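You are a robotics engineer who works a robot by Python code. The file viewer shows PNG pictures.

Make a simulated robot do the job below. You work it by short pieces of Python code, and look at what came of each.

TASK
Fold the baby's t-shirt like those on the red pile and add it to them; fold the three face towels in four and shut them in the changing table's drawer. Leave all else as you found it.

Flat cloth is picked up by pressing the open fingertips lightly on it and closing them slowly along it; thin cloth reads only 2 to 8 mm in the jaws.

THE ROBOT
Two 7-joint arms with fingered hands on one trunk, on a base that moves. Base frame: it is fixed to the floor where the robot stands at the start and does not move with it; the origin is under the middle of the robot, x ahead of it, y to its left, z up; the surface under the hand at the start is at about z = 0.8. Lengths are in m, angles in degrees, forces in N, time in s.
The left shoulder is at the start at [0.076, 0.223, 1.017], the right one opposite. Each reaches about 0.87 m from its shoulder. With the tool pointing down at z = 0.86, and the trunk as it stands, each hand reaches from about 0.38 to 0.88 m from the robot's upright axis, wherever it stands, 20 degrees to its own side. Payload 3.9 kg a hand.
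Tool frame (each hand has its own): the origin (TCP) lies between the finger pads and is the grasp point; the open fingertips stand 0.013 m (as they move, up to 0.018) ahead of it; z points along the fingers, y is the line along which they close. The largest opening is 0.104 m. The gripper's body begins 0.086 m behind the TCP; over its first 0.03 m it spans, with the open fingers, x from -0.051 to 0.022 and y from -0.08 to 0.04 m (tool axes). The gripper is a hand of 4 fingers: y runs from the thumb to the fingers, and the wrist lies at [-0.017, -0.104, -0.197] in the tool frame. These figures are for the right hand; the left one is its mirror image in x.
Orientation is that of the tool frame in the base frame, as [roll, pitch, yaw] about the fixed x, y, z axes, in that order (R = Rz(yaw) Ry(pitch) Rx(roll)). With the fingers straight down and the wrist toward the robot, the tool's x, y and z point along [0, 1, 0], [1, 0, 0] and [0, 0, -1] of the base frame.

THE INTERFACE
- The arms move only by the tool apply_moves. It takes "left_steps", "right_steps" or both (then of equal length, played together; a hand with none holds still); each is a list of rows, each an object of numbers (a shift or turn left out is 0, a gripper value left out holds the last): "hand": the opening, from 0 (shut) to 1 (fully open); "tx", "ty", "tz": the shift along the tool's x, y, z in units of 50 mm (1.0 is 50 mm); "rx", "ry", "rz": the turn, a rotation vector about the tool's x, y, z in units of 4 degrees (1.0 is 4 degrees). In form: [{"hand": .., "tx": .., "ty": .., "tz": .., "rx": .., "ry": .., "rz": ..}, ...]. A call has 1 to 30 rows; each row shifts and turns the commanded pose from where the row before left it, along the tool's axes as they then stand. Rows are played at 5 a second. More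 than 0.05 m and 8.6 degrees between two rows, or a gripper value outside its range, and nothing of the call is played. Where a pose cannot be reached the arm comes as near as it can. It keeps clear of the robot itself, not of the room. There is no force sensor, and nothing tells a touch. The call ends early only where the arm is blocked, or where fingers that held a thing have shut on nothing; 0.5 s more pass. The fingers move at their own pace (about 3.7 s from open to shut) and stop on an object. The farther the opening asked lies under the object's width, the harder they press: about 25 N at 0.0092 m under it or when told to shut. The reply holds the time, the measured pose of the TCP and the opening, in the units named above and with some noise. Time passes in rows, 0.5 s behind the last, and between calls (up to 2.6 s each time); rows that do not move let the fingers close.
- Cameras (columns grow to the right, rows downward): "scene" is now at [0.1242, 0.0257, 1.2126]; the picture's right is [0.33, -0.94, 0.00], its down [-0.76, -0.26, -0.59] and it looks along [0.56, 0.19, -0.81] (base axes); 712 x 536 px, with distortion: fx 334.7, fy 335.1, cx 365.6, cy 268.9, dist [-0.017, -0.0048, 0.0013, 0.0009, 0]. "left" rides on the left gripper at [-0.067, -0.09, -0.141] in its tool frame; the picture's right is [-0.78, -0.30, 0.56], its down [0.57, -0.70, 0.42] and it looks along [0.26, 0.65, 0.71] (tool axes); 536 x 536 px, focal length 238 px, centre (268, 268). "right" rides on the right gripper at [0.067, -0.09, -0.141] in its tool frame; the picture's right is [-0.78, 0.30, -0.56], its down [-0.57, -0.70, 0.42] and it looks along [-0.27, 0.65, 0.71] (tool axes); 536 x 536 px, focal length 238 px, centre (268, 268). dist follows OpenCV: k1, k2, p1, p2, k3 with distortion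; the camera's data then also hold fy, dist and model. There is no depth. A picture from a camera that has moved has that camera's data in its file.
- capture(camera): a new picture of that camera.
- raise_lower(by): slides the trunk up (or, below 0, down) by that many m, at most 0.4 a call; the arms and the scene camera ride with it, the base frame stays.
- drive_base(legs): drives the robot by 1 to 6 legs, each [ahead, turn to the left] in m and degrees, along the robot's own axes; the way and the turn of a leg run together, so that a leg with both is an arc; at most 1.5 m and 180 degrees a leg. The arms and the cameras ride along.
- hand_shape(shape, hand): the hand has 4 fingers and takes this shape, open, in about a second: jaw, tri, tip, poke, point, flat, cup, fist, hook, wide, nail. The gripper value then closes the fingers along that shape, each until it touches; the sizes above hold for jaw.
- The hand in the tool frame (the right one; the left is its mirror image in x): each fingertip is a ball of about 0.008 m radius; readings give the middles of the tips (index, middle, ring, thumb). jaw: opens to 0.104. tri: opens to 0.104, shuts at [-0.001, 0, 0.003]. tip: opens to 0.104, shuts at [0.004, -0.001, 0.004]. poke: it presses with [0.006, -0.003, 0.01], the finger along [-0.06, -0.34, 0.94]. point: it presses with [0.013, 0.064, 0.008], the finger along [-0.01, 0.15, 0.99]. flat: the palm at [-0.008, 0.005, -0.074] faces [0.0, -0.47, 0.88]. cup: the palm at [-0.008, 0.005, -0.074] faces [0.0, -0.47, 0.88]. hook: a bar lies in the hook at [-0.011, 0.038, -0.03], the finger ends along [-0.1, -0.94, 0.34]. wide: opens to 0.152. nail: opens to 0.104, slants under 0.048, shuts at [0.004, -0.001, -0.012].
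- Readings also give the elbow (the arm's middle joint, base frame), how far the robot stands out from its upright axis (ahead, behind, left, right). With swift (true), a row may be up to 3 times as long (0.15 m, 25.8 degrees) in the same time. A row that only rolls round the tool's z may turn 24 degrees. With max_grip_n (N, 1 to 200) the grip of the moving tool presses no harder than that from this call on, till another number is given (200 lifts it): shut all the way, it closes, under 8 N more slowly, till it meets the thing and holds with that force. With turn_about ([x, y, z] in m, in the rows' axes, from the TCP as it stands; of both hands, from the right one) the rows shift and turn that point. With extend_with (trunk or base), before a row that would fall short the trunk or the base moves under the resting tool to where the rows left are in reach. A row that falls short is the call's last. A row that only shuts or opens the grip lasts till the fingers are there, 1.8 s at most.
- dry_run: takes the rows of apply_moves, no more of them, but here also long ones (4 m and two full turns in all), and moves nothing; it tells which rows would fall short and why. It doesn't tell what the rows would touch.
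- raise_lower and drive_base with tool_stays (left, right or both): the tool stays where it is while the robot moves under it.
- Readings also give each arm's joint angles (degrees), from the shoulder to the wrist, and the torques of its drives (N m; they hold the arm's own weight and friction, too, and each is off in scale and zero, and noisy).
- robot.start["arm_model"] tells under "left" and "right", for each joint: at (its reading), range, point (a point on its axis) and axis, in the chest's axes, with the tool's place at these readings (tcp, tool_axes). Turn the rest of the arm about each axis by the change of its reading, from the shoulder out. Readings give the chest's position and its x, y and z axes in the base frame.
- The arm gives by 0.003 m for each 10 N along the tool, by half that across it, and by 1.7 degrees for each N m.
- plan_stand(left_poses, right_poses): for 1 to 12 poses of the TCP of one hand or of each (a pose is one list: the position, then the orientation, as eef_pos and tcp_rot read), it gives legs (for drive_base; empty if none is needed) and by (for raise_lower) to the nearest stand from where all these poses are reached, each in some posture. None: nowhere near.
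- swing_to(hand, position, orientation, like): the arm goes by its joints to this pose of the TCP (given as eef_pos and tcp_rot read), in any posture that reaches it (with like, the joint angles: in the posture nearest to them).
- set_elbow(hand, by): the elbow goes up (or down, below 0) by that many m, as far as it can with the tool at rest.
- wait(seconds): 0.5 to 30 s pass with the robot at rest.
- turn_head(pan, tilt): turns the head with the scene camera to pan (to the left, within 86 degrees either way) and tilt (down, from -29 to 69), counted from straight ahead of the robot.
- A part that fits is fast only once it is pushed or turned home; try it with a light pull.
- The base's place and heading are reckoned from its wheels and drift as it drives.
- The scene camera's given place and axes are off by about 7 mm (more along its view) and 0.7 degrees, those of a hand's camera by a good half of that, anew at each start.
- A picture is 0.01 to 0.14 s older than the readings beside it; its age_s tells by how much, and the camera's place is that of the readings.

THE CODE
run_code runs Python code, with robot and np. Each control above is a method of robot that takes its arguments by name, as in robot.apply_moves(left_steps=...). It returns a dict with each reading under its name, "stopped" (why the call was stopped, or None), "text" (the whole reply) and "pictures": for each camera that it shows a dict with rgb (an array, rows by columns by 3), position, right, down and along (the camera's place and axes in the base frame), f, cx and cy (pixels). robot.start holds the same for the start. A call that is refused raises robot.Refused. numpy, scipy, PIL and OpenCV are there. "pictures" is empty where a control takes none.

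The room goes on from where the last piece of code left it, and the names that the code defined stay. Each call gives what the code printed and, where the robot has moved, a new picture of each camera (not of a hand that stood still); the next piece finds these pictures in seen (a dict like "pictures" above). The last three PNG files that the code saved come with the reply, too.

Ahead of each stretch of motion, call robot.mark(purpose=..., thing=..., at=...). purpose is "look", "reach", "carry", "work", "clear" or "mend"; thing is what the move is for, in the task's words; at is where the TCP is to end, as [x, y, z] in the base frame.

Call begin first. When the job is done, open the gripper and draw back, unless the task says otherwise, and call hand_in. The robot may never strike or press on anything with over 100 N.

Request:
begin()

```text
The code runs in /workdir/runs/start0.
time_s: 0.0
left_eef_pos: [0.4796, 0.3418, 0.8377]
left_tcp_rot: [-179.9, 0.3, 90.3]
left_gripper_width: 0.1035
left_shape: jaw
left_fingertips: [[-0.0118, 0.0591, 0.0029], [0.011, 0.0599, 0.0036], [0.0346, 0.0603, -0.0002], [-0.0004, -0.0599, 0.0013]]
left_joint angles: [17.3, 9.0, 17.4, 132.5, 12.9, -114.2, -3.3]
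left_joint torques: [12.91, 3.24, 0.73, 5.18, -0.27, 0.45, 0.09]
left_elbow: [0.1891, 0.2702, 0.753]
right_eef_pos: [0.5036, -0.0703, 0.883]
right_tcp_rot: [179.9, 0.2, 89.8]
right_gripper_width: 0.1038
right_shape: jaw
right_fingertips: [[0.0123, 0.0589, 0.0028], [-0.0115, 0.0598, 0.0034], [-0.0355, 0.0592, -0.0003], [-0.0001, -0.0592, 0.0005]]
right_joint angles: [68.0, 59.9, -46.5, 117.6, -120.6, 91.8, -114.6]
right_joint torques: [18.34, 3.26, 13.19, -0.17, -0.1, -0.38, 0.13]
right_elbow: [0.3068, -0.4111, 1.0178]
trunk travel left (down, up): [-0.469, 0.471]
robot x, y, heading: [-0.002, 0.004, 0.2]
stands out: [0.58, 0.24, 0.39, 0.48]
chest position: [0.0, 0.0001, 1.0158]
chest axes: [[1.0, 0.0, -0.0002], [0.0, 1.0, 0.0], [0.0002, 0.0, 1.0]]
head pan, tilt: [19.1, 53.7]
at 0 s; pictures: scene, right, left
```

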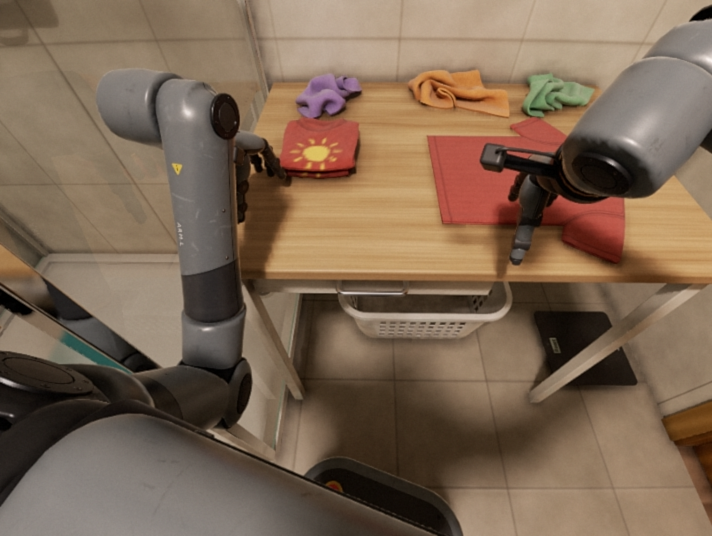

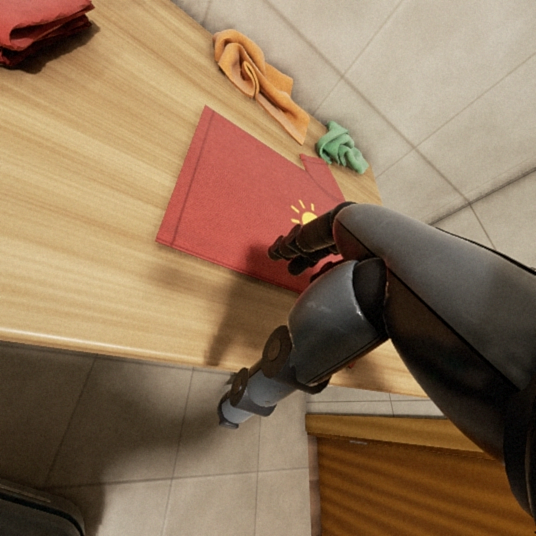

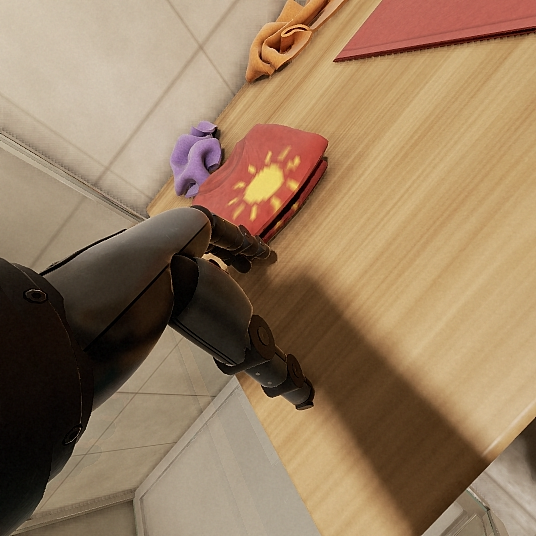

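```python
import json, os
from PIL import Image
s=robot.start
print(s.keys())
for k,v in s.items():
    if k not in('pictures','text'): print(k, v)
for c,p in s['pictures'].items():
    print(c,{k:(v if k!='rgb' else v.shape) for k,v in p.items()})
im=Image.fromarray(s['pictures']['scene']['rgb'])
im.crop((230,40,712,400)).resize((1446,1080),Image.LANCZOS).save('a.png')
print([m for m in dir(robot) if not m.startswith('_')])
print(os.getcwd(), os.listdir('.'))
```

```text
dict_keys(['stopped', 'text', 'time_s', 'left_eef_pos', 'left_tcp_rot', 'left_gripper_width', 'left_shape', 'left_fingertips', 'left_joint angles', 'left_joint torques', 'left_elbow', 'right_eef_pos', 'right_tcp_rot', 'right_gripper_width', 'right_shape', 'right_fingertips', 'right_joint angles', 'right_joint torques', 'right_elbow', 'trunk travel left (down, up)', 'robot x, y, heading', 'stands out', 'chest position', 'chest axes', 'head pan, tilt', 'pictures', 'arm_model'])
stopped None
time_s 0.0
left_eef_pos [0.4796, 0.3418, 0.8377]
left_tcp_rot [-179.9, 0.3, 90.3]
left_gripper_width 0.1035
left_shape jaw
left_fingertips [[-0.0118, 0.0591, 0.0029], [0.011, 0.0599, 0.0036], [0.0346, 0.0603, -0.0002], [-0.0004, -0.0599, 0.0013]]
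left_joint angles [17.3, 9.0, 17.4, 132.5, 12.9, -114.2, -3.3]
left_joint torques [12.91, 3.24, 0.73, 5.18, -0.27, 0.45, 0.09]
left_elbow [0.1891, 0.2702, 0.753]
right_eef_pos [0.5036, -0.0703, 0.883]
right_tcp_rot [179.9, 0.2, 89.8]
right_gripper_width 0.1038
right_shape jaw
right_fingertips [[0.0123, 0.0589, 0.0028], [-0.0115, 0.0598, 0.0034], [-0.0355, 0.0592, -0.0003], [-0.0001, -0.0592, 0.0005]]
right_joint angles [68.0, 59.9, -46.5, 117.6, -120.6, 91.8, -114.6]
right_joint torques [18.34, 3.26, 13.19, -0.17, -0.1, -0.38, 0.13]
right_elbow [0.3068, -0.4111, 1.0178]
trunk travel left (down, up) [-0.469, 0.471]
robot x, y, heading [-0.002, 0.004, 0.2]
stands out [0.58, 0.24, 0.39, 0.48]
chest position [0.0, 0.0001, 1.0158]
chest axes [[1.0, 0.0, -0.0002], [0.0, 1.0, 0.0], [0.0002, 0.0, 1.0]]
head pan, tilt [19.1, 53.7]
arm_model {'left': {'at': [17.35, 8.98, 17.38, 132.51, 12.92, -114.19, -3.26], 'range': [[-66.0, 170.0], [-23.0, 147.0], [-147.0, 147.0], [2.0, 144.0], [-164.0, 164.0], [-115.0, 115.0], [-172.0, 172.0]], 'point': [[0.0698, 0.1535, 0.0001], [0.076, 0.2228, 0.001], [0.1016, 0.2351, -0.081], [0.1889, 0.2703, -0.2626], [0.2664, 0.2841, -0.1816], [0.3749, 0.3591, 0.0187], [0.408, 0.359, -0.0252]], 'axis': [[0.0, -0.9553, -0.2955], [0.9545, -0.0881, 0.285], [-0.2953, -0.1428, 0.9447], [0.2445, -0.9671, -0.0697], [-0.4814, -0.0586, -0.8746], [0.0501, -0.998, 0.0393], [-0.601, 0.0013, 0.7993]], 'slides': [False, False, False, False, False, False, False], 'tcp': [0.4792, 0.3418, -0.1779], 'tool_axes': [[-0.0046, 1.0, -0.0051], [1.0, 0.0046, -0.0011], [-0.0011, -0.0052, -1.0]]}, 'right': {'at': [67.99, 59.89, -46.53, 117.63, -120.56, 91.8, -114.64], 'range': [[-66.0, 170.0], [-23.0, 147.0], [-147.0, 147.0], [2.0, 144.0], [-164.0, 164.0], [-115.0, 115.0], [-172.0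, 172.0]], 'point': [[0.0698, -0.1536, 0.0001], [0.0889, -0.2193, 0.0123], [0.148, -0.2825, 0.0069], [0.3072, -0.411, 0.0025], [0.3696, -0.3223, 0.0344], [0.3984, -0.086, 0.0639], [0.4316, -0.0863, 0.02]], 'axis': [[0.0, -0.9553, 0.2955], [-0.3746, -0.274, -0.8858], [0.6814, -0.7293, -0.0626], [-0.1607, -0.2325, 0.9592], [0.3166, 0.9083, 0.2732], [-0.7233, 0.4176, -0.55], [0.6034, -0.0051, -0.7974]], 'slides': [False, False, False, False, False, False, False], 'tcp': [0.5033, -0.0703, -0.1325], 'tool_axes': [[0.0037, 1.0, -0.0036], [1.0, -0.0037, 0.002], [0.002, -0.0036, -1.0]]}}
scene {'position': array([0.1242, 0.0257, 1.2126]), 'right': array([ 0.3274, -0.9449,  0.    ]), 'down': array([-0.7614, -0.2638, -0.5921]), 'along': array([ 0.5595,  0.1939, -0.8059]), 'f': 334.7, 'cx': 365.6, 'cy': 268.9, 'fy': 335.1, 'dist': array([-0.017 , -0.0048,  0.0013,  0.0009,  0.    ]), 'model': 'radial', 'age_s': 0.112, 'rgb': (536, 712, 3)}
right {'position': array([ 0.4135, -0.0024,  1.0231]), 'right': array([ 0.2934, -0.7747,  0.5602]), 'down': array([-0.7023, -0.5723, -0.4235]), 'along': array([ 0.6486, -0.2692, -0.7119]), 'f': 237.9, 'cx': 268.0, 'cy': 268.0, 'age_s': 0.087, 'rgb': (536, 536, 3)}
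left {'position': array([0.3894, 0.2753, 0.9796]), 'right': array([-0.2928, -0.7803, -0.5526]), 'down': array([-0.7052,  0.5665, -0.4263]), 'along': array([ 0.6457,  0.2649, -0.7162]), 'f': 237.9, 'cx': 268.0, 'cy': 268.0, 'age_s': 0.118, 'rgb': (536, 536, 3)}
['Refused', 'start']
/workdir/runs/start0 ['now.json', '.link', '.new', 'a.png', '.mark', '.shown', 'printed.txt', 'pics']
at 0 s; pictures: a.png
```

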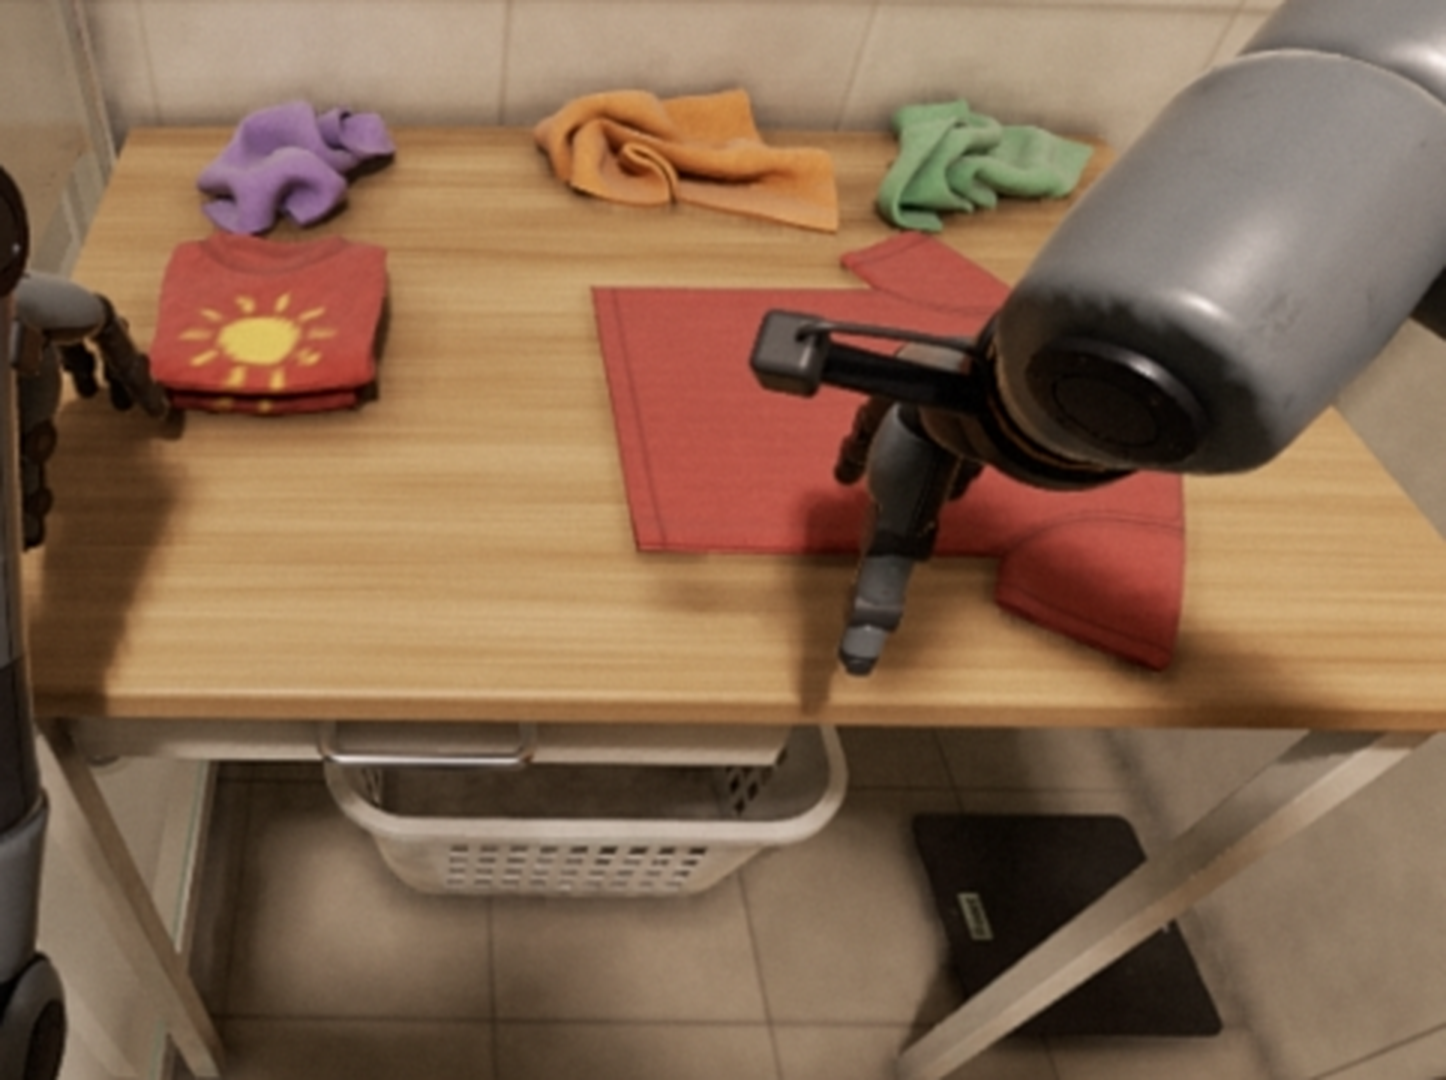

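```python
import cv2
from scipy.spatial.transform import Rotation as Rot
from PIL import ImageDraw
def K(p): return np.array([[p['f'],0,p['cx']],[0,p.get('fy',p['f']),p['cy']],[0,0,1.]])
def D(p): return np.array(p.get('dist',np.zeros(5)),float)
def Rc(p): return np.array([p['right'],p['down'],p['along']],float)
def ray(p,u,v):
    n=cv2.undistortPoints(np.array([[[u,v]]],float),K(p),D(p))[0,0]
    d=Rc(p).T@np.array([n[0],n[1],1.]); return np.array(p['position'],float),d/np.linalg.norm(d)
def onz(p,u,v,z=0.8):
    o,d=ray(p,u,v); return o+d*(z-o[2])/d[2]
def proj(p,P):
    P=np.atleast_2d(np.array(P,float)); c=(P-np.array(p['position']))@Rc(p).T
    z=np.maximum(c[:,2],1e-4); x=c[:,0]/z; y=c[:,1]/z; k1,k2,p1,p2,k3=D(p); r2=np.minimum(x*x+y*y,4)
    f=1+k1*r2+k2*r2**2+k3*r2**3
    xd=x*f+2*p1*x*y+p2*(r2+2*x*x); yd=y*f+p1*(r2+2*y*y)+2*p2*x*y
    k=K(p); return np.stack([k[0,0]*xd+k[0,2],k[1,1]*yd+k[1,2]],1)
def tri(*obs):
    A=np.zeros((3,3));b=np.zeros(3);rs=[]
    for p,u,v in obs:
        o,d=ray(p,u,v);M=np.eye(3)-np.outer(d,d);A+=M;b+=M@o;rs.append((o,d))
    X=np.linalg.solve(A,b); return X,[float(np.linalg.norm(np.cross(X-o,d))) for o,d in rs]
P0=s['pictures']
sc=P0['scene']
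def c2(u,v): return (230+(u+.5)/3-.5,40+(v+.5)/3-.5)
for n,(u,v) in dict(fl=(40,698),fr=(1400,712),bl=(130,128),br=(1100,133),hem_far=(592,287),hem_near=(638,550)).items():
    print(n,onz(sc,*c2(u,v)).round(3))
print(tri((sc,*c2(592,287)),(P0['right'],206,105),(P0['left'],334,60)))
print(tri((sc,*c2(638,550)),(P0['right'],156,241)))
Image.fromarray(P0['left']['rgb']).resize((1072,1072),Image.LANCZOS).save('b.png')
Image.fromarray(P0['right']['rgb']).resize((1072,1072),Image.LANCZOS).save('c.png')
```

```text
fl [0.343 0.299 0.8  ]
fr [ 0.563 -0.359  0.8  ]
bl [0.906 0.555 0.8  ]
br [ 1.186 -0.253  0.8  ]
hem_far [0.795 0.117 0.8  ]
hem_near [0.545 0.033 0.8  ]
(array([0.8010277 , 0.11820797, 0.80579259]), [0.008151341735011045, 0.007424780397509977, 0.0013306612277711788])
(array([0.56426109, 0.03623424, 0.78333673]), [0.003073407467647298, 0.003073407467647319])
at 0 s; pictures: b.png, c.png
```

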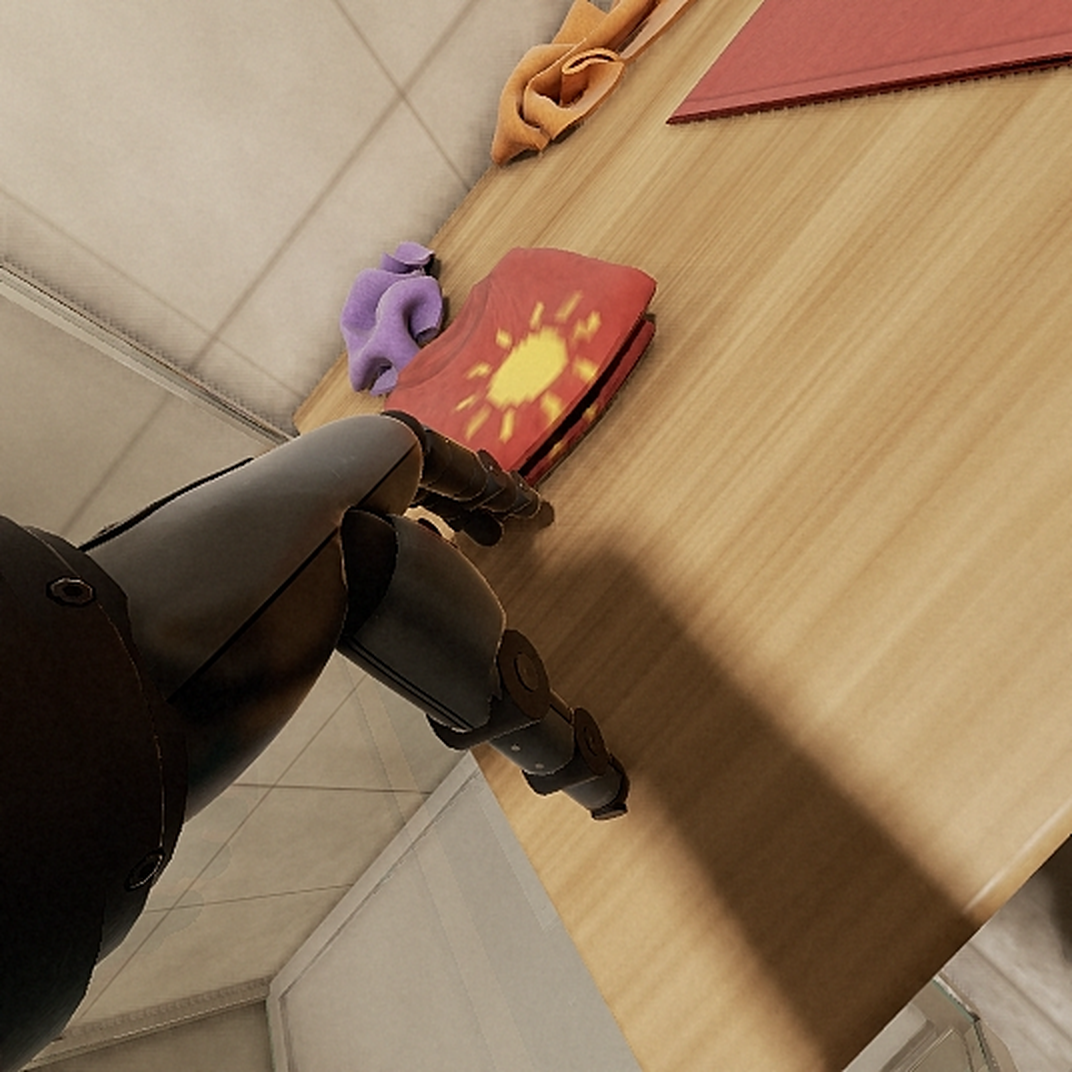

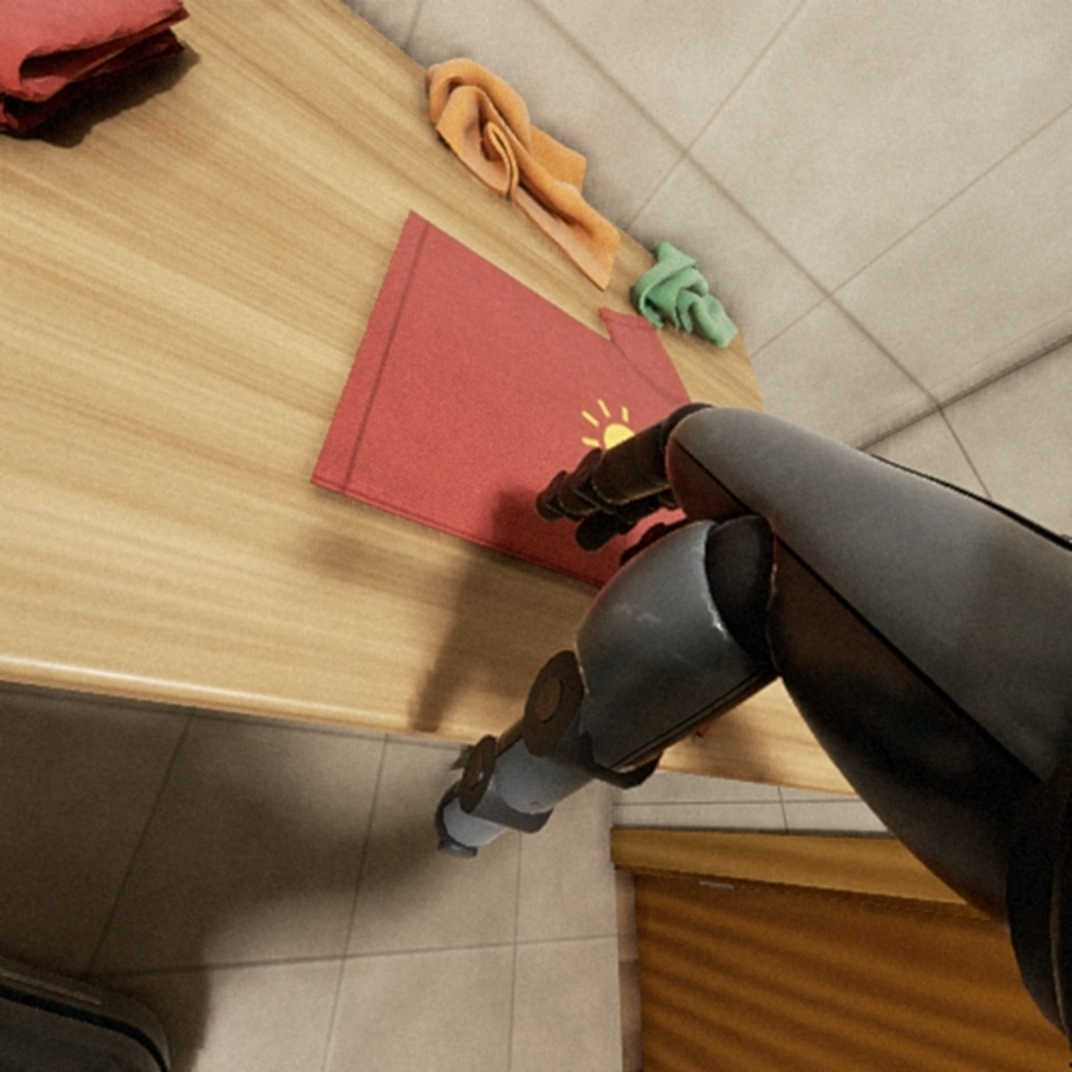

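```python
TH=np.radians(18.8)
EA=np.array([np.cos(TH),np.sin(TH),0]);EB=np.array([-np.sin(TH),np.cos(TH),0]);EZ=np.array([0,0,1.])
def W(a,b,z=0.8): return a*EA+b*EB+z*EZ
def T(P): P=np.array(P,float); return np.array([P@EA,P@EB,P[2]])
def ortho(p,ar=(0.35,1.12),br=(-0.70,0.35),z=0.8,ppm=1300,grid=0.05,fn=None,pts=None):
    H=int((ar[1]-ar[0])*ppm);Wd=int((br[1]-br[0])*ppm)
    aa=ar[1]-(np.arange(H)+.5)/ppm;bb=br[1]-(np.arange(Wd)+.5)/ppm
    A,B=np.meshgrid(aa,bb,indexing='ij')
    Pw=A.reshape(-1,1)*EA+B.reshape(-1,1)*EB+z*EZ
    uv=proj(p,Pw); behind=((Pw-np.array(p['position']))@np.array(p['along']))<0.02
    uv[behind]=-100
    uv=uv.reshape(H,Wd,2).astype(np.float32)
    o=cv2.remap(np.ascontiguousarray(p['rgb']),uv[...,0],uv[...,1],cv2.INTER_CUBIC)
    if not grid: 
        if fn: Image.fromarray(o).save(fn)
        return o
    im=Image.fromarray(o).convert('RGB');d=ImageDraw.Draw(im,'RGBA')
    for a in np.arange(np.ceil(ar[0]/grid),ar[1]/grid)*grid:
        y=(ar[1]-a)*ppm;d.line([0,y,Wd,y],fill=(0,0,255,70));d.text((2,y-11),'%.2f'%a,fill=(0,0,160,255))
    for b in np.arange(np.ceil(br[0]/grid),br[1]/grid)*grid:
        x=(br[1]-b)*ppm;d.line([x,0,x,H],fill=(0,0,255,70));d.text((x+2,2),'%.2f'%b,fill=(0,0,160,255))
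    for q in (pts or []):
        x=(br[1]-q[1])*ppm;y=(ar[1]-q[0])*ppm;d.ellipse([x-4,y-4,x+4,y+4],outline=(0,255,255,255),width=2)
    if fn: im.save(fn)
    return im
ortho(sc,fn='a.png');ortho(P0['right'],fn='b.png');ortho(P0['left'],fn='c.png')
```

```text
at 0 s; pictures: a.png, b.png, c.png
```

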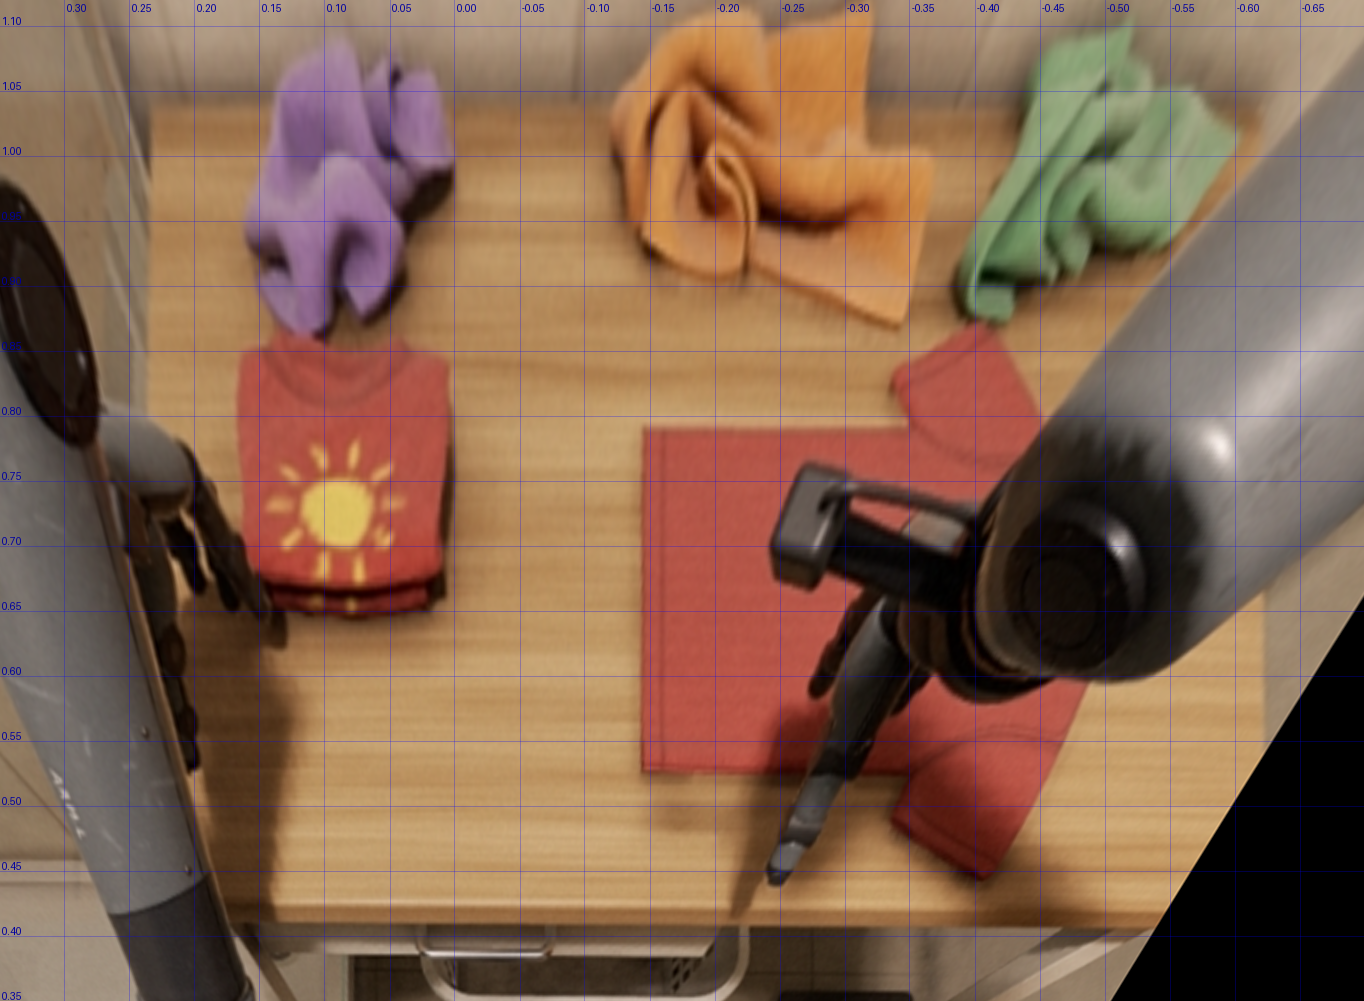

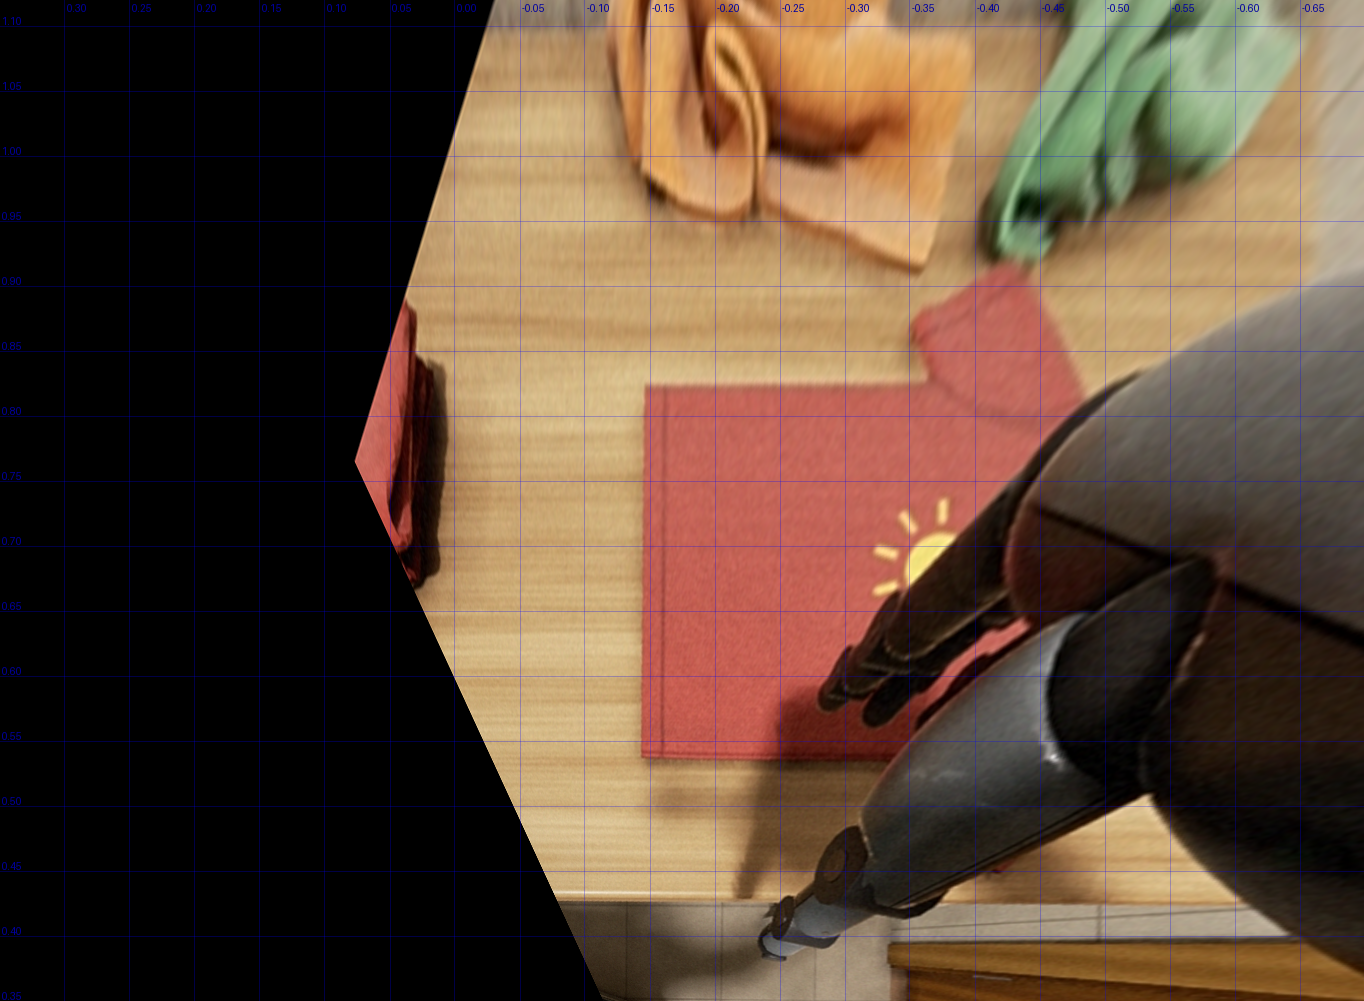

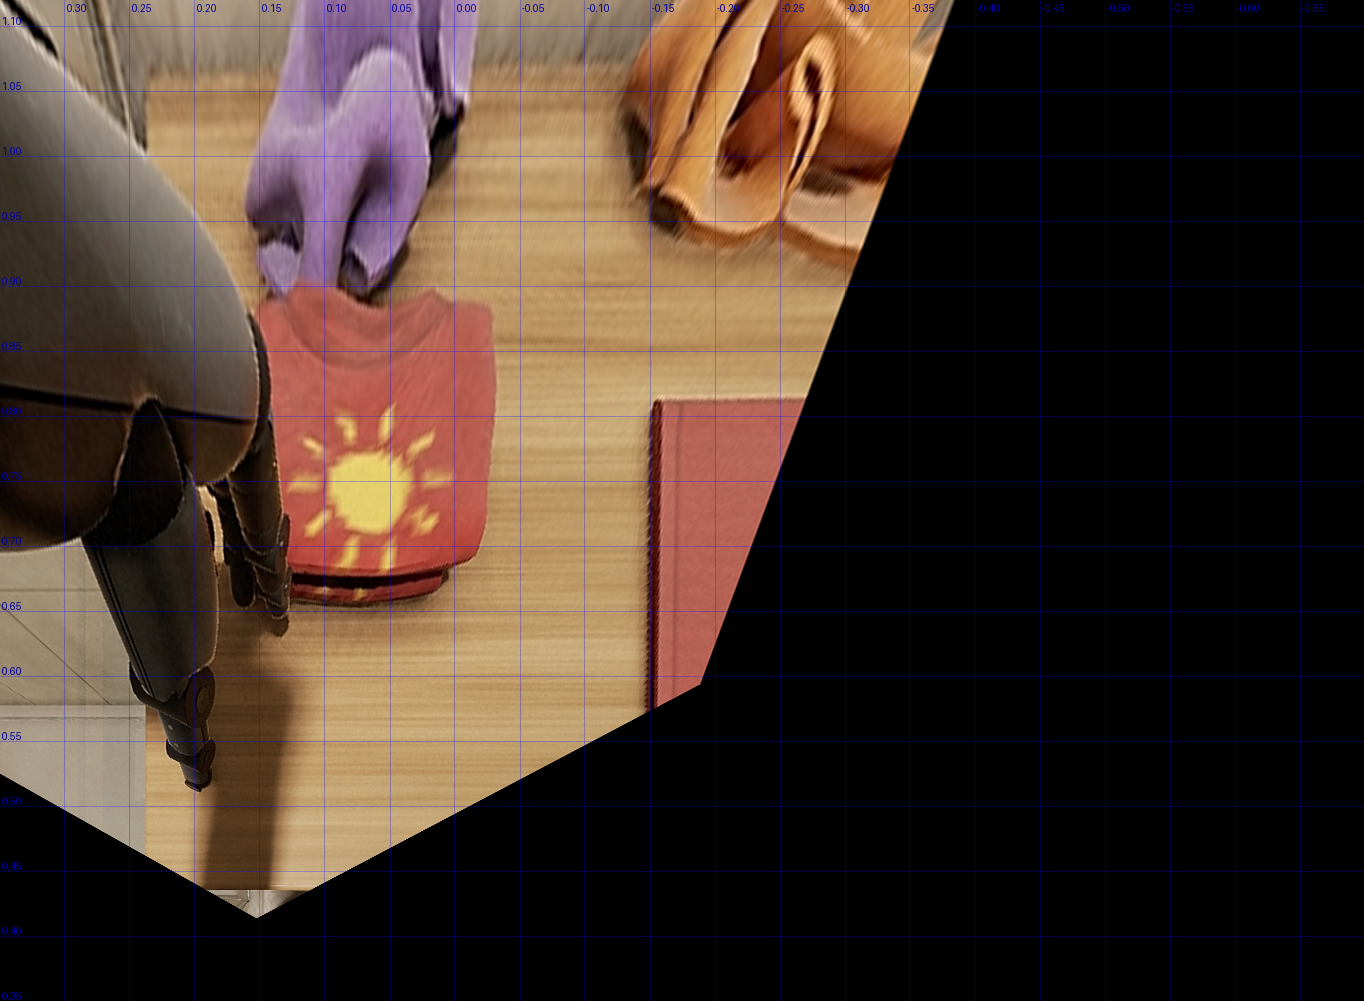

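```python
robot.mark(purpose="look",thing="room beside the changing table",at=s['left_eef_pos'])
r=robot.turn_head(pan=62,tilt=30)
print(r['text'][:200], list(r['pictures'].keys()))
pl=r['pictures'].get('scene') or robot.capture(camera='scene')['pictures']['scene']
r=robot.turn_head(pan=-35,tilt=40)
pr=r['pictures'].get('scene') or robot.capture(camera='scene')['pictures']['scene']
Image.fromarray(pl['rgb']).resize((1068,804),Image.LANCZOS).save('a.png')
Image.fromarray(pr['rgb']).resize((1068,804),Image.LANCZOS).save('b.png')
print(r['text'])
```

```text
time_s: 1.5
left_eef_pos: [0.4796, 0.3418, 0.8377]
left_tcp_rot: [-179.9, 0.3, 90.3]
left_gripper_width: 0.1035
left_shape: jaw
left_fingertips: [[-0.0118, 0.0591, 0.0029], [0.011, 0.0599, 0.0036], [0 []
time_s: 3.6
left_eef_pos: [0.4796, 0.3418, 0.8377]
left_tcp_rot: [-179.9, 0.3, 90.3]
left_gripper_width: 0.1035
left_shape: jaw
left_fingertips: [[-0.0118, 0.0591, 0.0029], [0.011, 0.0599, 0.0036], [0.0346, 0.0603, -0.0002], [-0.0004, -0.0599, 0.0013]]
left_joint angles: [17.3, 9.0, 17.4, 132.5, 12.9, -114.2, -3.3]
left_joint torques: [12.48, 3.13, 0.84, 4.85, -0.28, 0.45, 0.05]
left_elbow: [0.1891, 0.2702, 0.753]
right_eef_pos: [0.5036, -0.0703, 0.883]
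right_tcp_rot: [179.9, 0.2, 89.8]
right_gripper_width: 0.1038
right_shape: jaw
right_fingertips: [[0.0123, 0.0589, 0.0028], [-0.0115, 0.0598, 0.0034], [-0.0355, 0.0592, -0.0003], [-0.0001, -0.0592, 0.0005]]
right_joint angles: [68.0, 59.9, -46.5, 117.6, -120.6, 91.8, -114.6]
right_joint torques: [18.6, 3.34, 13.09, -0.32, -0.1, -0.39, 0.12]
right_elbow: [0.3068, -0.4111, 1.0178]
trunk travel left (down, up): [-0.469, 0.471]
robot x, y, heading: [-0.002, 0.004, 0.2]
stands out: [0.58, 0.24, 0.39, 0.48]
chest position: [0.0, 0.0, 1.0158]
chest axes: [[1.0, 0.0, -0.0002], [0.0, 1.0, 0.0], [0.0002, 0.0, 1.0]]
head pan, tilt: [-34.9, 40.0]
at 4 s; pictures: scene, a.png, b.png
```

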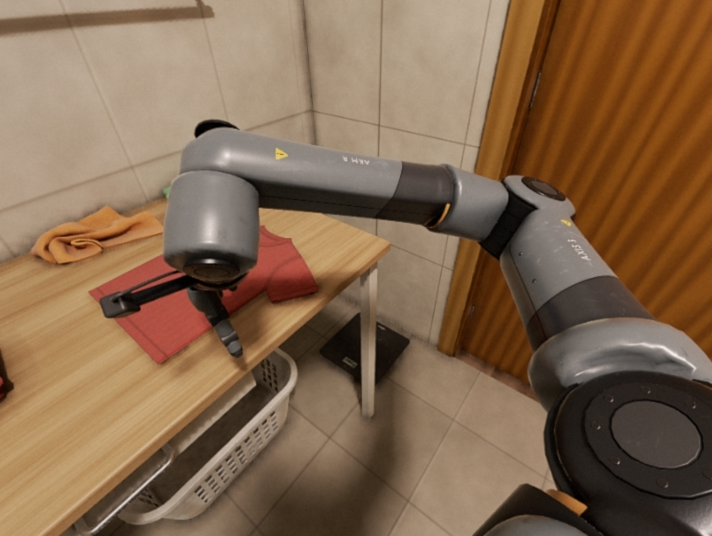

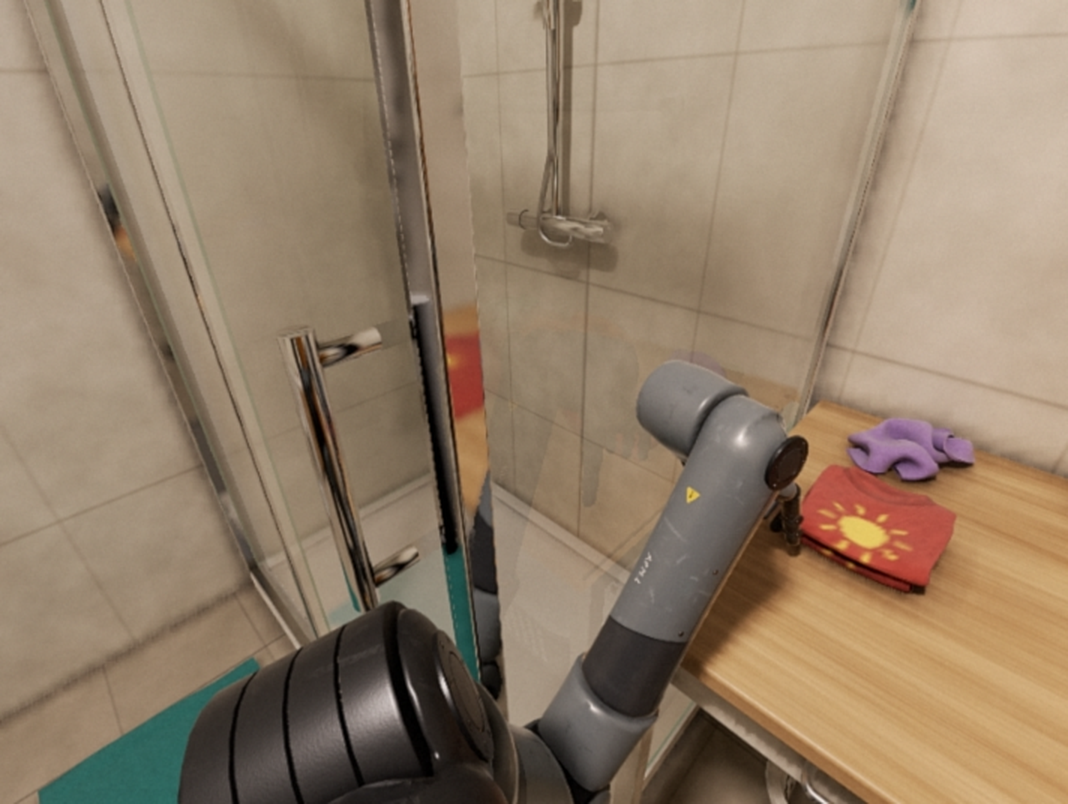

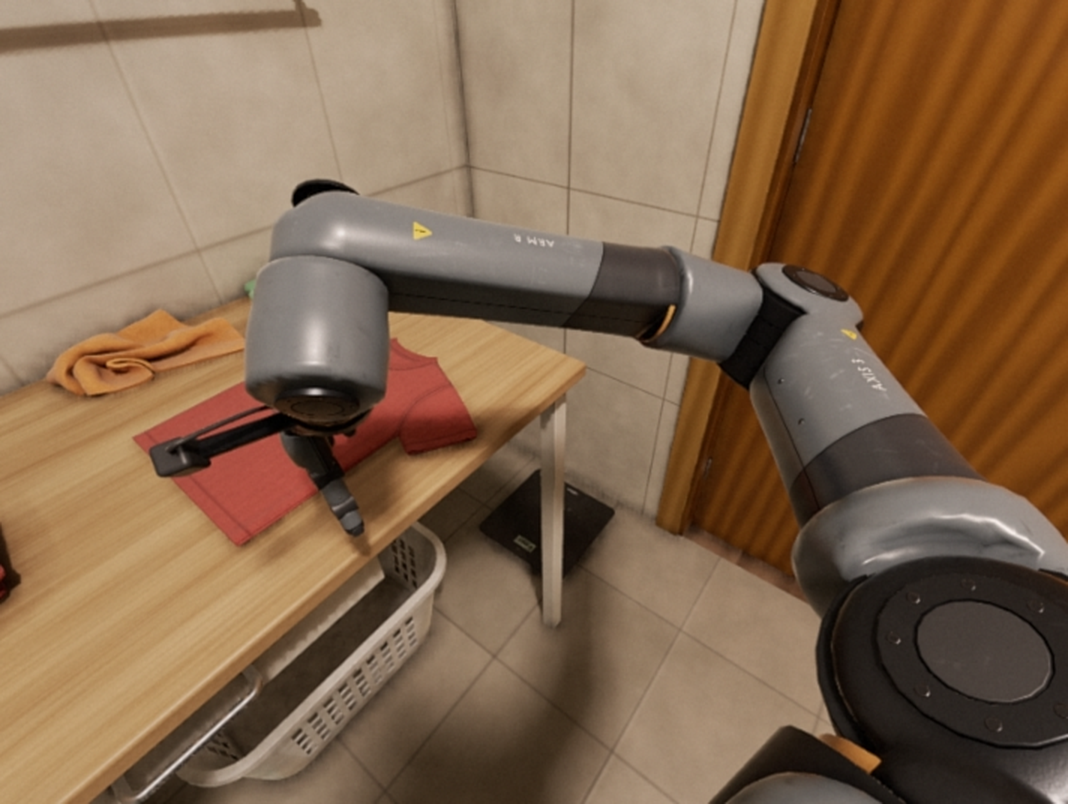

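```python
def show(n,P): print(n,T(P).round(3))
show('door wall',onz(pr,440,350,0));show('door wall2',onz(pr,410,337,0))
show('leg FR',onz(pr,368,417,0));show('leg FL',onz(sc,300,398,0));show('legFR sc',onz(sc,535,402,0))
show('table FR',onz(pr,390,245,.8))
show('tray',onz(sc,277,455,0.0));show('tray2',onz(sc,298,330,0.0))
for z in (0.2,0.25,0.3): print('base front',onz(sc,335,458,z).round(3),onz(sc,440,500,z).round(3))
for z in (0.4,0.3): show('basket',onz(sc,420,316,z))
# post
for v in (100,300,500): 
    o,d=ray(pl,(410+ (v*0.12))/1.5,v/1.5); print(T(o).round(3),T(d).round(3))
print(tri((pl,450/1.5,552/1.5),(sc,62,335)))
AM=s['arm_model']
def fk(h,q,full=False):
    m=AM[h];dq=np.radians(np.array(q)-np.array(m['at']))
    R=np.eye(3);t=np.zeros(3);pts=[];axs=[]
    for i in range(7):
        p=np.array(m['point'][i]);a=np.array(m['axis'][i]);a=a/np.linalg.norm(a)
        pts.append(R@p+t);axs.append(R@a)
        Ri=Rot.from_rotvec(a*dq[i]).as_matrix()
        t=R@(p-Ri@p)+t;R=R@Ri
    P=R@np.array(m['tcp'])+t;Rt=R@np.array(m['tool_axes']).T
    return (P,Rt,np.array(pts),np.array(axs)) if full else (P,Rt)
print(fk('left',AM['left']['at']))
for h in('left','right'): print(fk(h,[0,0,0,0,0,0,0],True))
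```

```text
door wall [ 0.372 -1.019  0.   ]
door wall2 [ 0.517 -1.002  0.   ]
leg FR [ 0.452 -0.582  0.   ]
leg FL [0.454 0.217 0.   ]
legFR sc [ 0.444 -0.606  0.   ]
table FR [ 0.412 -0.604  0.8  ]
tray [0.276 0.27  0.   ]
tray2 [0.715 0.256 0.   ]
base front [0.211 0.142 0.2  ] [ 0.211 -0.141  0.2  ]
base front [0.207 0.137 0.25 ] [ 0.206 -0.133  0.25 ]
base front [0.202 0.131 0.3  ] [ 0.202 -0.125  0.3  ]
basket [ 0.564 -0.162  0.4  ]
basket [ 0.618 -0.18   0.3  ]
[0.119 0.051 1.25 ] [0.567 0.823 0.024]
[0.119 0.051 1.25 ] [ 0.545  0.78  -0.308]
[0.119 0.051 1.25 ] [ 0.442  0.622 -0.647]
(array([0.18354499, 0.51138197, 0.78830038]), [0.0166402929831921, 0.016640292983192233])
(array([ 0.4792,  0.3418, -0.1779]), array([[-0.0046,  1.    , -0.0011],
       [ 1.    ,  0.0046, -0.0052],
       [-0.0051, -0.0011, -1.    ]]))
(array([ 0.03506616,  0.26778217, -0.84964604]), array([[ 4.32366219e-05,  7.98650168e-01, -6.01835029e-01],
       [ 1.00002358e+00, -8.80509628e-05, -1.47386532e-04],
       [-9.82564195e-05, -6.01814151e-01, -7.98638107e-01]]), array([[ 6.98000000e-02,  1.53500000e-01,  1.00000000e-04],
       [ 6.98673100e-02,  2.23082579e-01,  8.64716652e-05],
       [ 6.98581080e-02,  2.22989905e-01, -8.66927962e-02],
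       [ 9.97200481e-02,  2.23024811e-01, -2.89046826e-01],
       [ 6.99495728e-02,  2.23063701e-01, -3.98002814e-01],
       [ 6.99613824e-02,  2.84583070e-01, -6.29805978e-01],
       [ 7.00346911e-02,  2.84545206e-01, -6.84786185e-01]]), array([[ 0.00000000e+00, -9.55339007e-01, -2.95512066e-01],
       [ 9.99999994e-01,  2.52854544e-05,  1.06305332e-04],
       [-1.49972258e-04, -2.75273748e-05,  9.99999988e-01],
       [ 3.35859283e-05, -9.99999999e-01,  2.79184174e-05],
       [-6.47469252e-05,  9.85353310e-05,  9.99999993e-01],
       [ 2.03840092e-05, -9.99999996e-01,  9.14172333e-05],
       [-4.26520550e-05,  8.64267173e-05,  9.99999995e-01]]))
(array([ 0.03504421, -0.26789286, -0.84984148]), array([[-3.52408576e-05,  7.98773134e-01, -6.01636188e-01],
       [ 1.00001332e+00,  4.94166268e-05,  2.39930229e-05],
       [ 4.73165042e-05, -6.01647046e-01, -7.98780857e-01]]), array([[ 6.98000000e-02, -1.53600000e-01,  1.00000000e-04],
       [ 6.97636311e-02, -2.23099151e-01,  1.80077539e-05],
       [ 6.98181733e-02, -2.23080006e-01, -8.66780513e-02],
       [ 9.96259850e-02, -2.23149937e-01, -2.89132341e-01],
       [ 6.98387179e-02, -2.23100911e-01, -3.98181763e-01],
       [ 6.98281794e-02, -2.84710179e-01, -6.30004276e-01],
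       [ 6.98651479e-02, -2.84713499e-01, -6.85045521e-01]]), array([[ 0.00000000e+00, -9.55339007e-01,  2.95512066e-01],
       [-9.99999982e-01, -5.46088338e-05, -1.82293680e-04],
       [ 1.55456570e-04, -1.70237641e-05, -9.99999988e-01],
       [ 9.20196608e-05, -9.99999996e-01,  1.68844195e-06],
       [ 1.97845275e-04,  2.26010162e-06, -9.99999980e-01],
       [ 6.62626795e-05, -9.99999996e-01, -5.15485870e-05],
       [ 2.35076962e-04,  5.05441711e-05, -9.99999971e-01]]))
at 4 s; pictures: none, as the robot has not moved
```

```python
# orientation in table frame: psi = heading of tool y (thumb->fingers), tilt = fingers lean toward +y(tool) heading, lean = sideways
R0=np.array([[0,1,0],[1,0,0],[0,0,-1.]]).T
def RT(psi=0,tilt=0,lean=0):
    return Rot.from_euler('z',psi,degrees=True).as_matrix()@Rot.from_euler('y',-tilt,degrees=True).as_matrix()@Rot.from_euler('x',lean,degrees=True).as_matrix()@R0
def Rz(d): return Rot.from_euler('z',d,degrees=True).as_matrix()
LIM=np.array(AM['left']['range'])
_M={h:(np.array(AM[h]['point']),np.array(AM[h]['axis'])/np.linalg.norm(AM[h]['axis'],axis=1)[:,None],np.array(AM[h]['at']),np.array(AM[h]['tcp']),Rot.from_matrix(np.array(AM[h]['tool_axes']).T).as_matrix()) for h in('left','right')}
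def fk(h,q,full=False):
    P_,A_,at,tcp,Ra=_M[h];Rs=Rot.from_rotvec(A_*np.radians(np.array(q)-at)[:,None]).as_matrix()
    R=np.eye(3);t=np.zeros(3);pts=np.zeros((7,3));axs=np.zeros((7,3))
    for i in range(7):
        pts[i]=R@P_[i]+t;axs[i]=R@A_[i];t=R@(P_[i]-Rs[i]@P_[i])+t;R=R@Rs[i]
    return (R@tcp+t,R@Ra,pts,axs) if full else (R@tcp+t,R@Ra)
def jac(h,q):
    P,R,pts,axs=fk(h,q,True);return P,R,np.vstack([np.cross(axs,P-pts).T,axs.T]),pts
def ik(h,P,R,q0,it=60,ns=0.15):
    q=np.array(q0,float);mid=LIM.mean(1);half=(LIM[:,1]-LIM[:,0])/2
    for i in range(it):
        p,r,J,pts=jac(h,q);e=np.r_[P-p,0.25*Rot.from_matrix(R@r.T).as_rotvec()];J=J*np.r_[1,1,1,.25,.25,.25][:,None]
        Ji=J.T@np.linalg.inv(J@J.T+4e-4*np.eye(6));u=(q-mid)/half
        dq=Ji@e+((np.eye(7)-Ji@J)@(-ns*u**5) if i<it-8 else 0)
        dq*=min(1,0.35/max(1e-9,np.abs(dq).max()));q=np.clip(q+np.degrees(dq),LIM[:,0],LIM[:,1])
    p,r,J,pts=jac(h,q);err=np.linalg.norm(P-p)+0.25*np.linalg.norm(Rot.from_matrix(R@r.T).as_rotvec())
    return q,err,np.minimum(q-LIM[:,0],LIM[:,1]-q).min(),pts
QL=s['left_joint angles'];QR=s['right_joint angles']
np.set_printoptions(suppress=True,linewidth=160)
for ba,up in((0.10,0.2),(0.10,0.3),(0.15,0.2),(0.15,0.3)):
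    print('base',ba,up);C=np.array([ba,-0.26,1.0158+up])
    for h,P,o in(('left',(0.53,-0.16,.81),(0,0)),('left',(0.79,-0.16,.81),(0,0)),('left',(0.8,0.085,.85),(0,0)),('left',(0.92,0.085,.84),(0,20)),('right',(0.46,-0.41,.81),(0,0)),('right',(0.85,-0.41,.81),(0,0)),('right',(0.94,-0.48,.83),(0,20)),('right',(0.6,-0.41,1.2),(0,50))):
        q,e,m,pts=ik(h,np.array(P)-C,RT(*o),QL if h=='left' else QR)
        print(h,P,o,q.round(0),round(e,3),round(m),(pts[3]+C).round(2))
```

```text
base 0.1 0.2
left (0.53, -0.16, 0.81) (0, 0) [-13.  13. -38. 122. -19. -74.  38.] 0.0 22 [0.13 0.01 0.93]
left (0.79, -0.16, 0.81) (0, 0) [ 34.  10. -29.  70.   4. -63.  37.] 0.0 33 [ 0.36 -0.02  0.99]
left (0.8, 0.085, 0.85) (0, 0) [ 31.  19.   2.  71.  17. -66.   1.] 0.0 42 [0.36 0.04 1.  ]
left (0.92, 0.085, 0.84) (0, 20) [ 50.  17.   4.  32.  22. -26.  -9.] 0.0 30 [0.43 0.01 1.07]
right (0.46, -0.41, 0.81) (0, 0) [  41.   73.  -76.  137. -163.   69.  -90.] 0.0 1 [ 0.31 -0.74  1.16]
right (0.85, -0.41, 0.81) (0, 0) [  71.   32.  -89.   37. -101.   33. -149.] 0.0 23 [ 0.46 -0.55  1.15]
right (0.94, -0.48, 0.83) (0, 20) [  64.   24.  -74.   12.  -88.    9. -172.] 0.058 0 [ 0.45 -0.52  1.11]
right (0.6, -0.41, 1.2) (0, 50) [  54.   94.  -29.  144. -152.   75.  -93.] 0.091 0 [ 0.27 -0.75  1.28]
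base 0.1 0.3
left (0.53, -0.16, 0.81) (0, 0) [-14.  14. -39. 105. -22. -58.  45.] 0.0 37 [0.12 0.02 1.03]
left (0.79, -0.16, 0.81) (0, 0) [ 35.   5. -31.  48.  -0. -45.  41.] 0.0 28 [ 0.36 -0.05  1.09]
left (0.8, 0.085, 0.85) (0, 0) [ 32.  16.   2.  54.  16. -49.  -2.] 0.0 39 [0.36 0.02 1.1 ]
left (0.92, 0.085, 0.84) (0, 20) [ 57.  22. -80.  14.  89.  -0.   5.] 0.036 12 [0.43 0.   1.18]
right (0.46, -0.41, 0.81) (0, 0) [  59.   57. -107.  122. -164.   65.  -67.] 0.077 0 [ 0.39 -0.68  1.25]
right (0.85, -0.41, 0.81) (0, 0) [  60.   11.  -56.    3. -111.   23. -172.] 0.038 0 [ 0.44 -0.46  1.19]
right (0.94, -0.48, 0.83) (0, 20) [  67.   20. -115.   14. -111.    2. -119.] 0.059 12 [ 0.45 -0.51  1.21]
right (0.6, -0.41, 1.2) (0, 50) [  76.   89.  -77.  144. -164.   83.  -76.] 0.159 0 [ 0.31 -0.74  1.39]
base 0.15 0.2
left (0.53, -0.16, 0.81) (0, 0) [-22.  15. -42. 128. -25. -72.  39.] 0.0 16 [0.13 0.02 0.95]
left (0.79, -0.16, 0.81) (0, 0) [ 24.  12. -30.  84.   1. -68.  38.] 0.0 35 [ 0.37 -0.    0.97]
left (0.8, 0.085, 0.85) (0, 0) [ 21.  19.   2.  86.  17. -70.   3.] 0.0 42 [0.36 0.05 0.97]
left (0.92, 0.085, 0.84) (0, 20) [ 33.  15.   5.  59.  16. -36.  -3.] 0.0 38 [0.42 0.02 1.  ]
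right (0.46, -0.41, 0.81) (0, 0) [  45.   74.  -86.  144. -164.   74.  -82.] 0.048 0 [ 0.36 -0.74  1.17]
right (0.85, -0.41, 0.81) (0, 0) [  74.   42.  -95.   59. -113.   35. -128.] 0.0 44 [ 0.5  -0.59  1.18]
right (0.94, -0.48, 0.83) (0, 20) [  70.   40.  -91.   46. -139.   18. -113.] 0.0 25 [ 0.5  -0.59  1.17]
right (0.6, -0.41, 1.2) (0, 50) [   8.  124.   28.  144. -138.   68.  -72.] 0.16 0 [ 0.24 -0.72  1.39]
base 0.15 0.3
left (0.53, -0.16, 0.81) (0, 0) [-22.  17. -42. 111. -28. -56.  48.] 0.0 33 [0.13 0.02 1.05]
left (0.79, -0.16, 0.81) (0, 0) [ 24.   9. -33.  66.  -4. -51.  42.] 0.0 32 [ 0.37 -0.02  1.06]
left (0.8, 0.085, 0.85) (0, 0) [ 20.  16.   1.  72.  15. -55.   0.] 0.0 39 [0.35 0.03 1.07]
left (0.92, 0.085, 0.84) (0, 20) [ 42.  15.   3.  31.  28. -17. -16.] 0.0 29 [0.45 0.01 1.13]
right (0.46, -0.41, 0.81) (0, 0) [  81.   33. -135.  124. -164.   73.  -34.] 0.051 0 [ 0.52 -0.56  1.29]
right (0.85, -0.41, 0.81) (0, 0) [  65.   28.  -97.   37. -109.   24. -136.] 0.0 35 [ 0.5  -0.54  1.22]
right (0.94, -0.48, 0.83) (0, 20) [  66.   17. -119.   12. -126.    2.  -99.] 0.012 10 [ 0.5  -0.49  1.19]
right (0.6, -0.41, 1.2) (0, 50) [  39.   98.  -38.  144. -164.   84.  -77.] 0.294 0 [ 0.29 -0.76  1.37]
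at 4 s; pictures: none, as the robot has not moved
```

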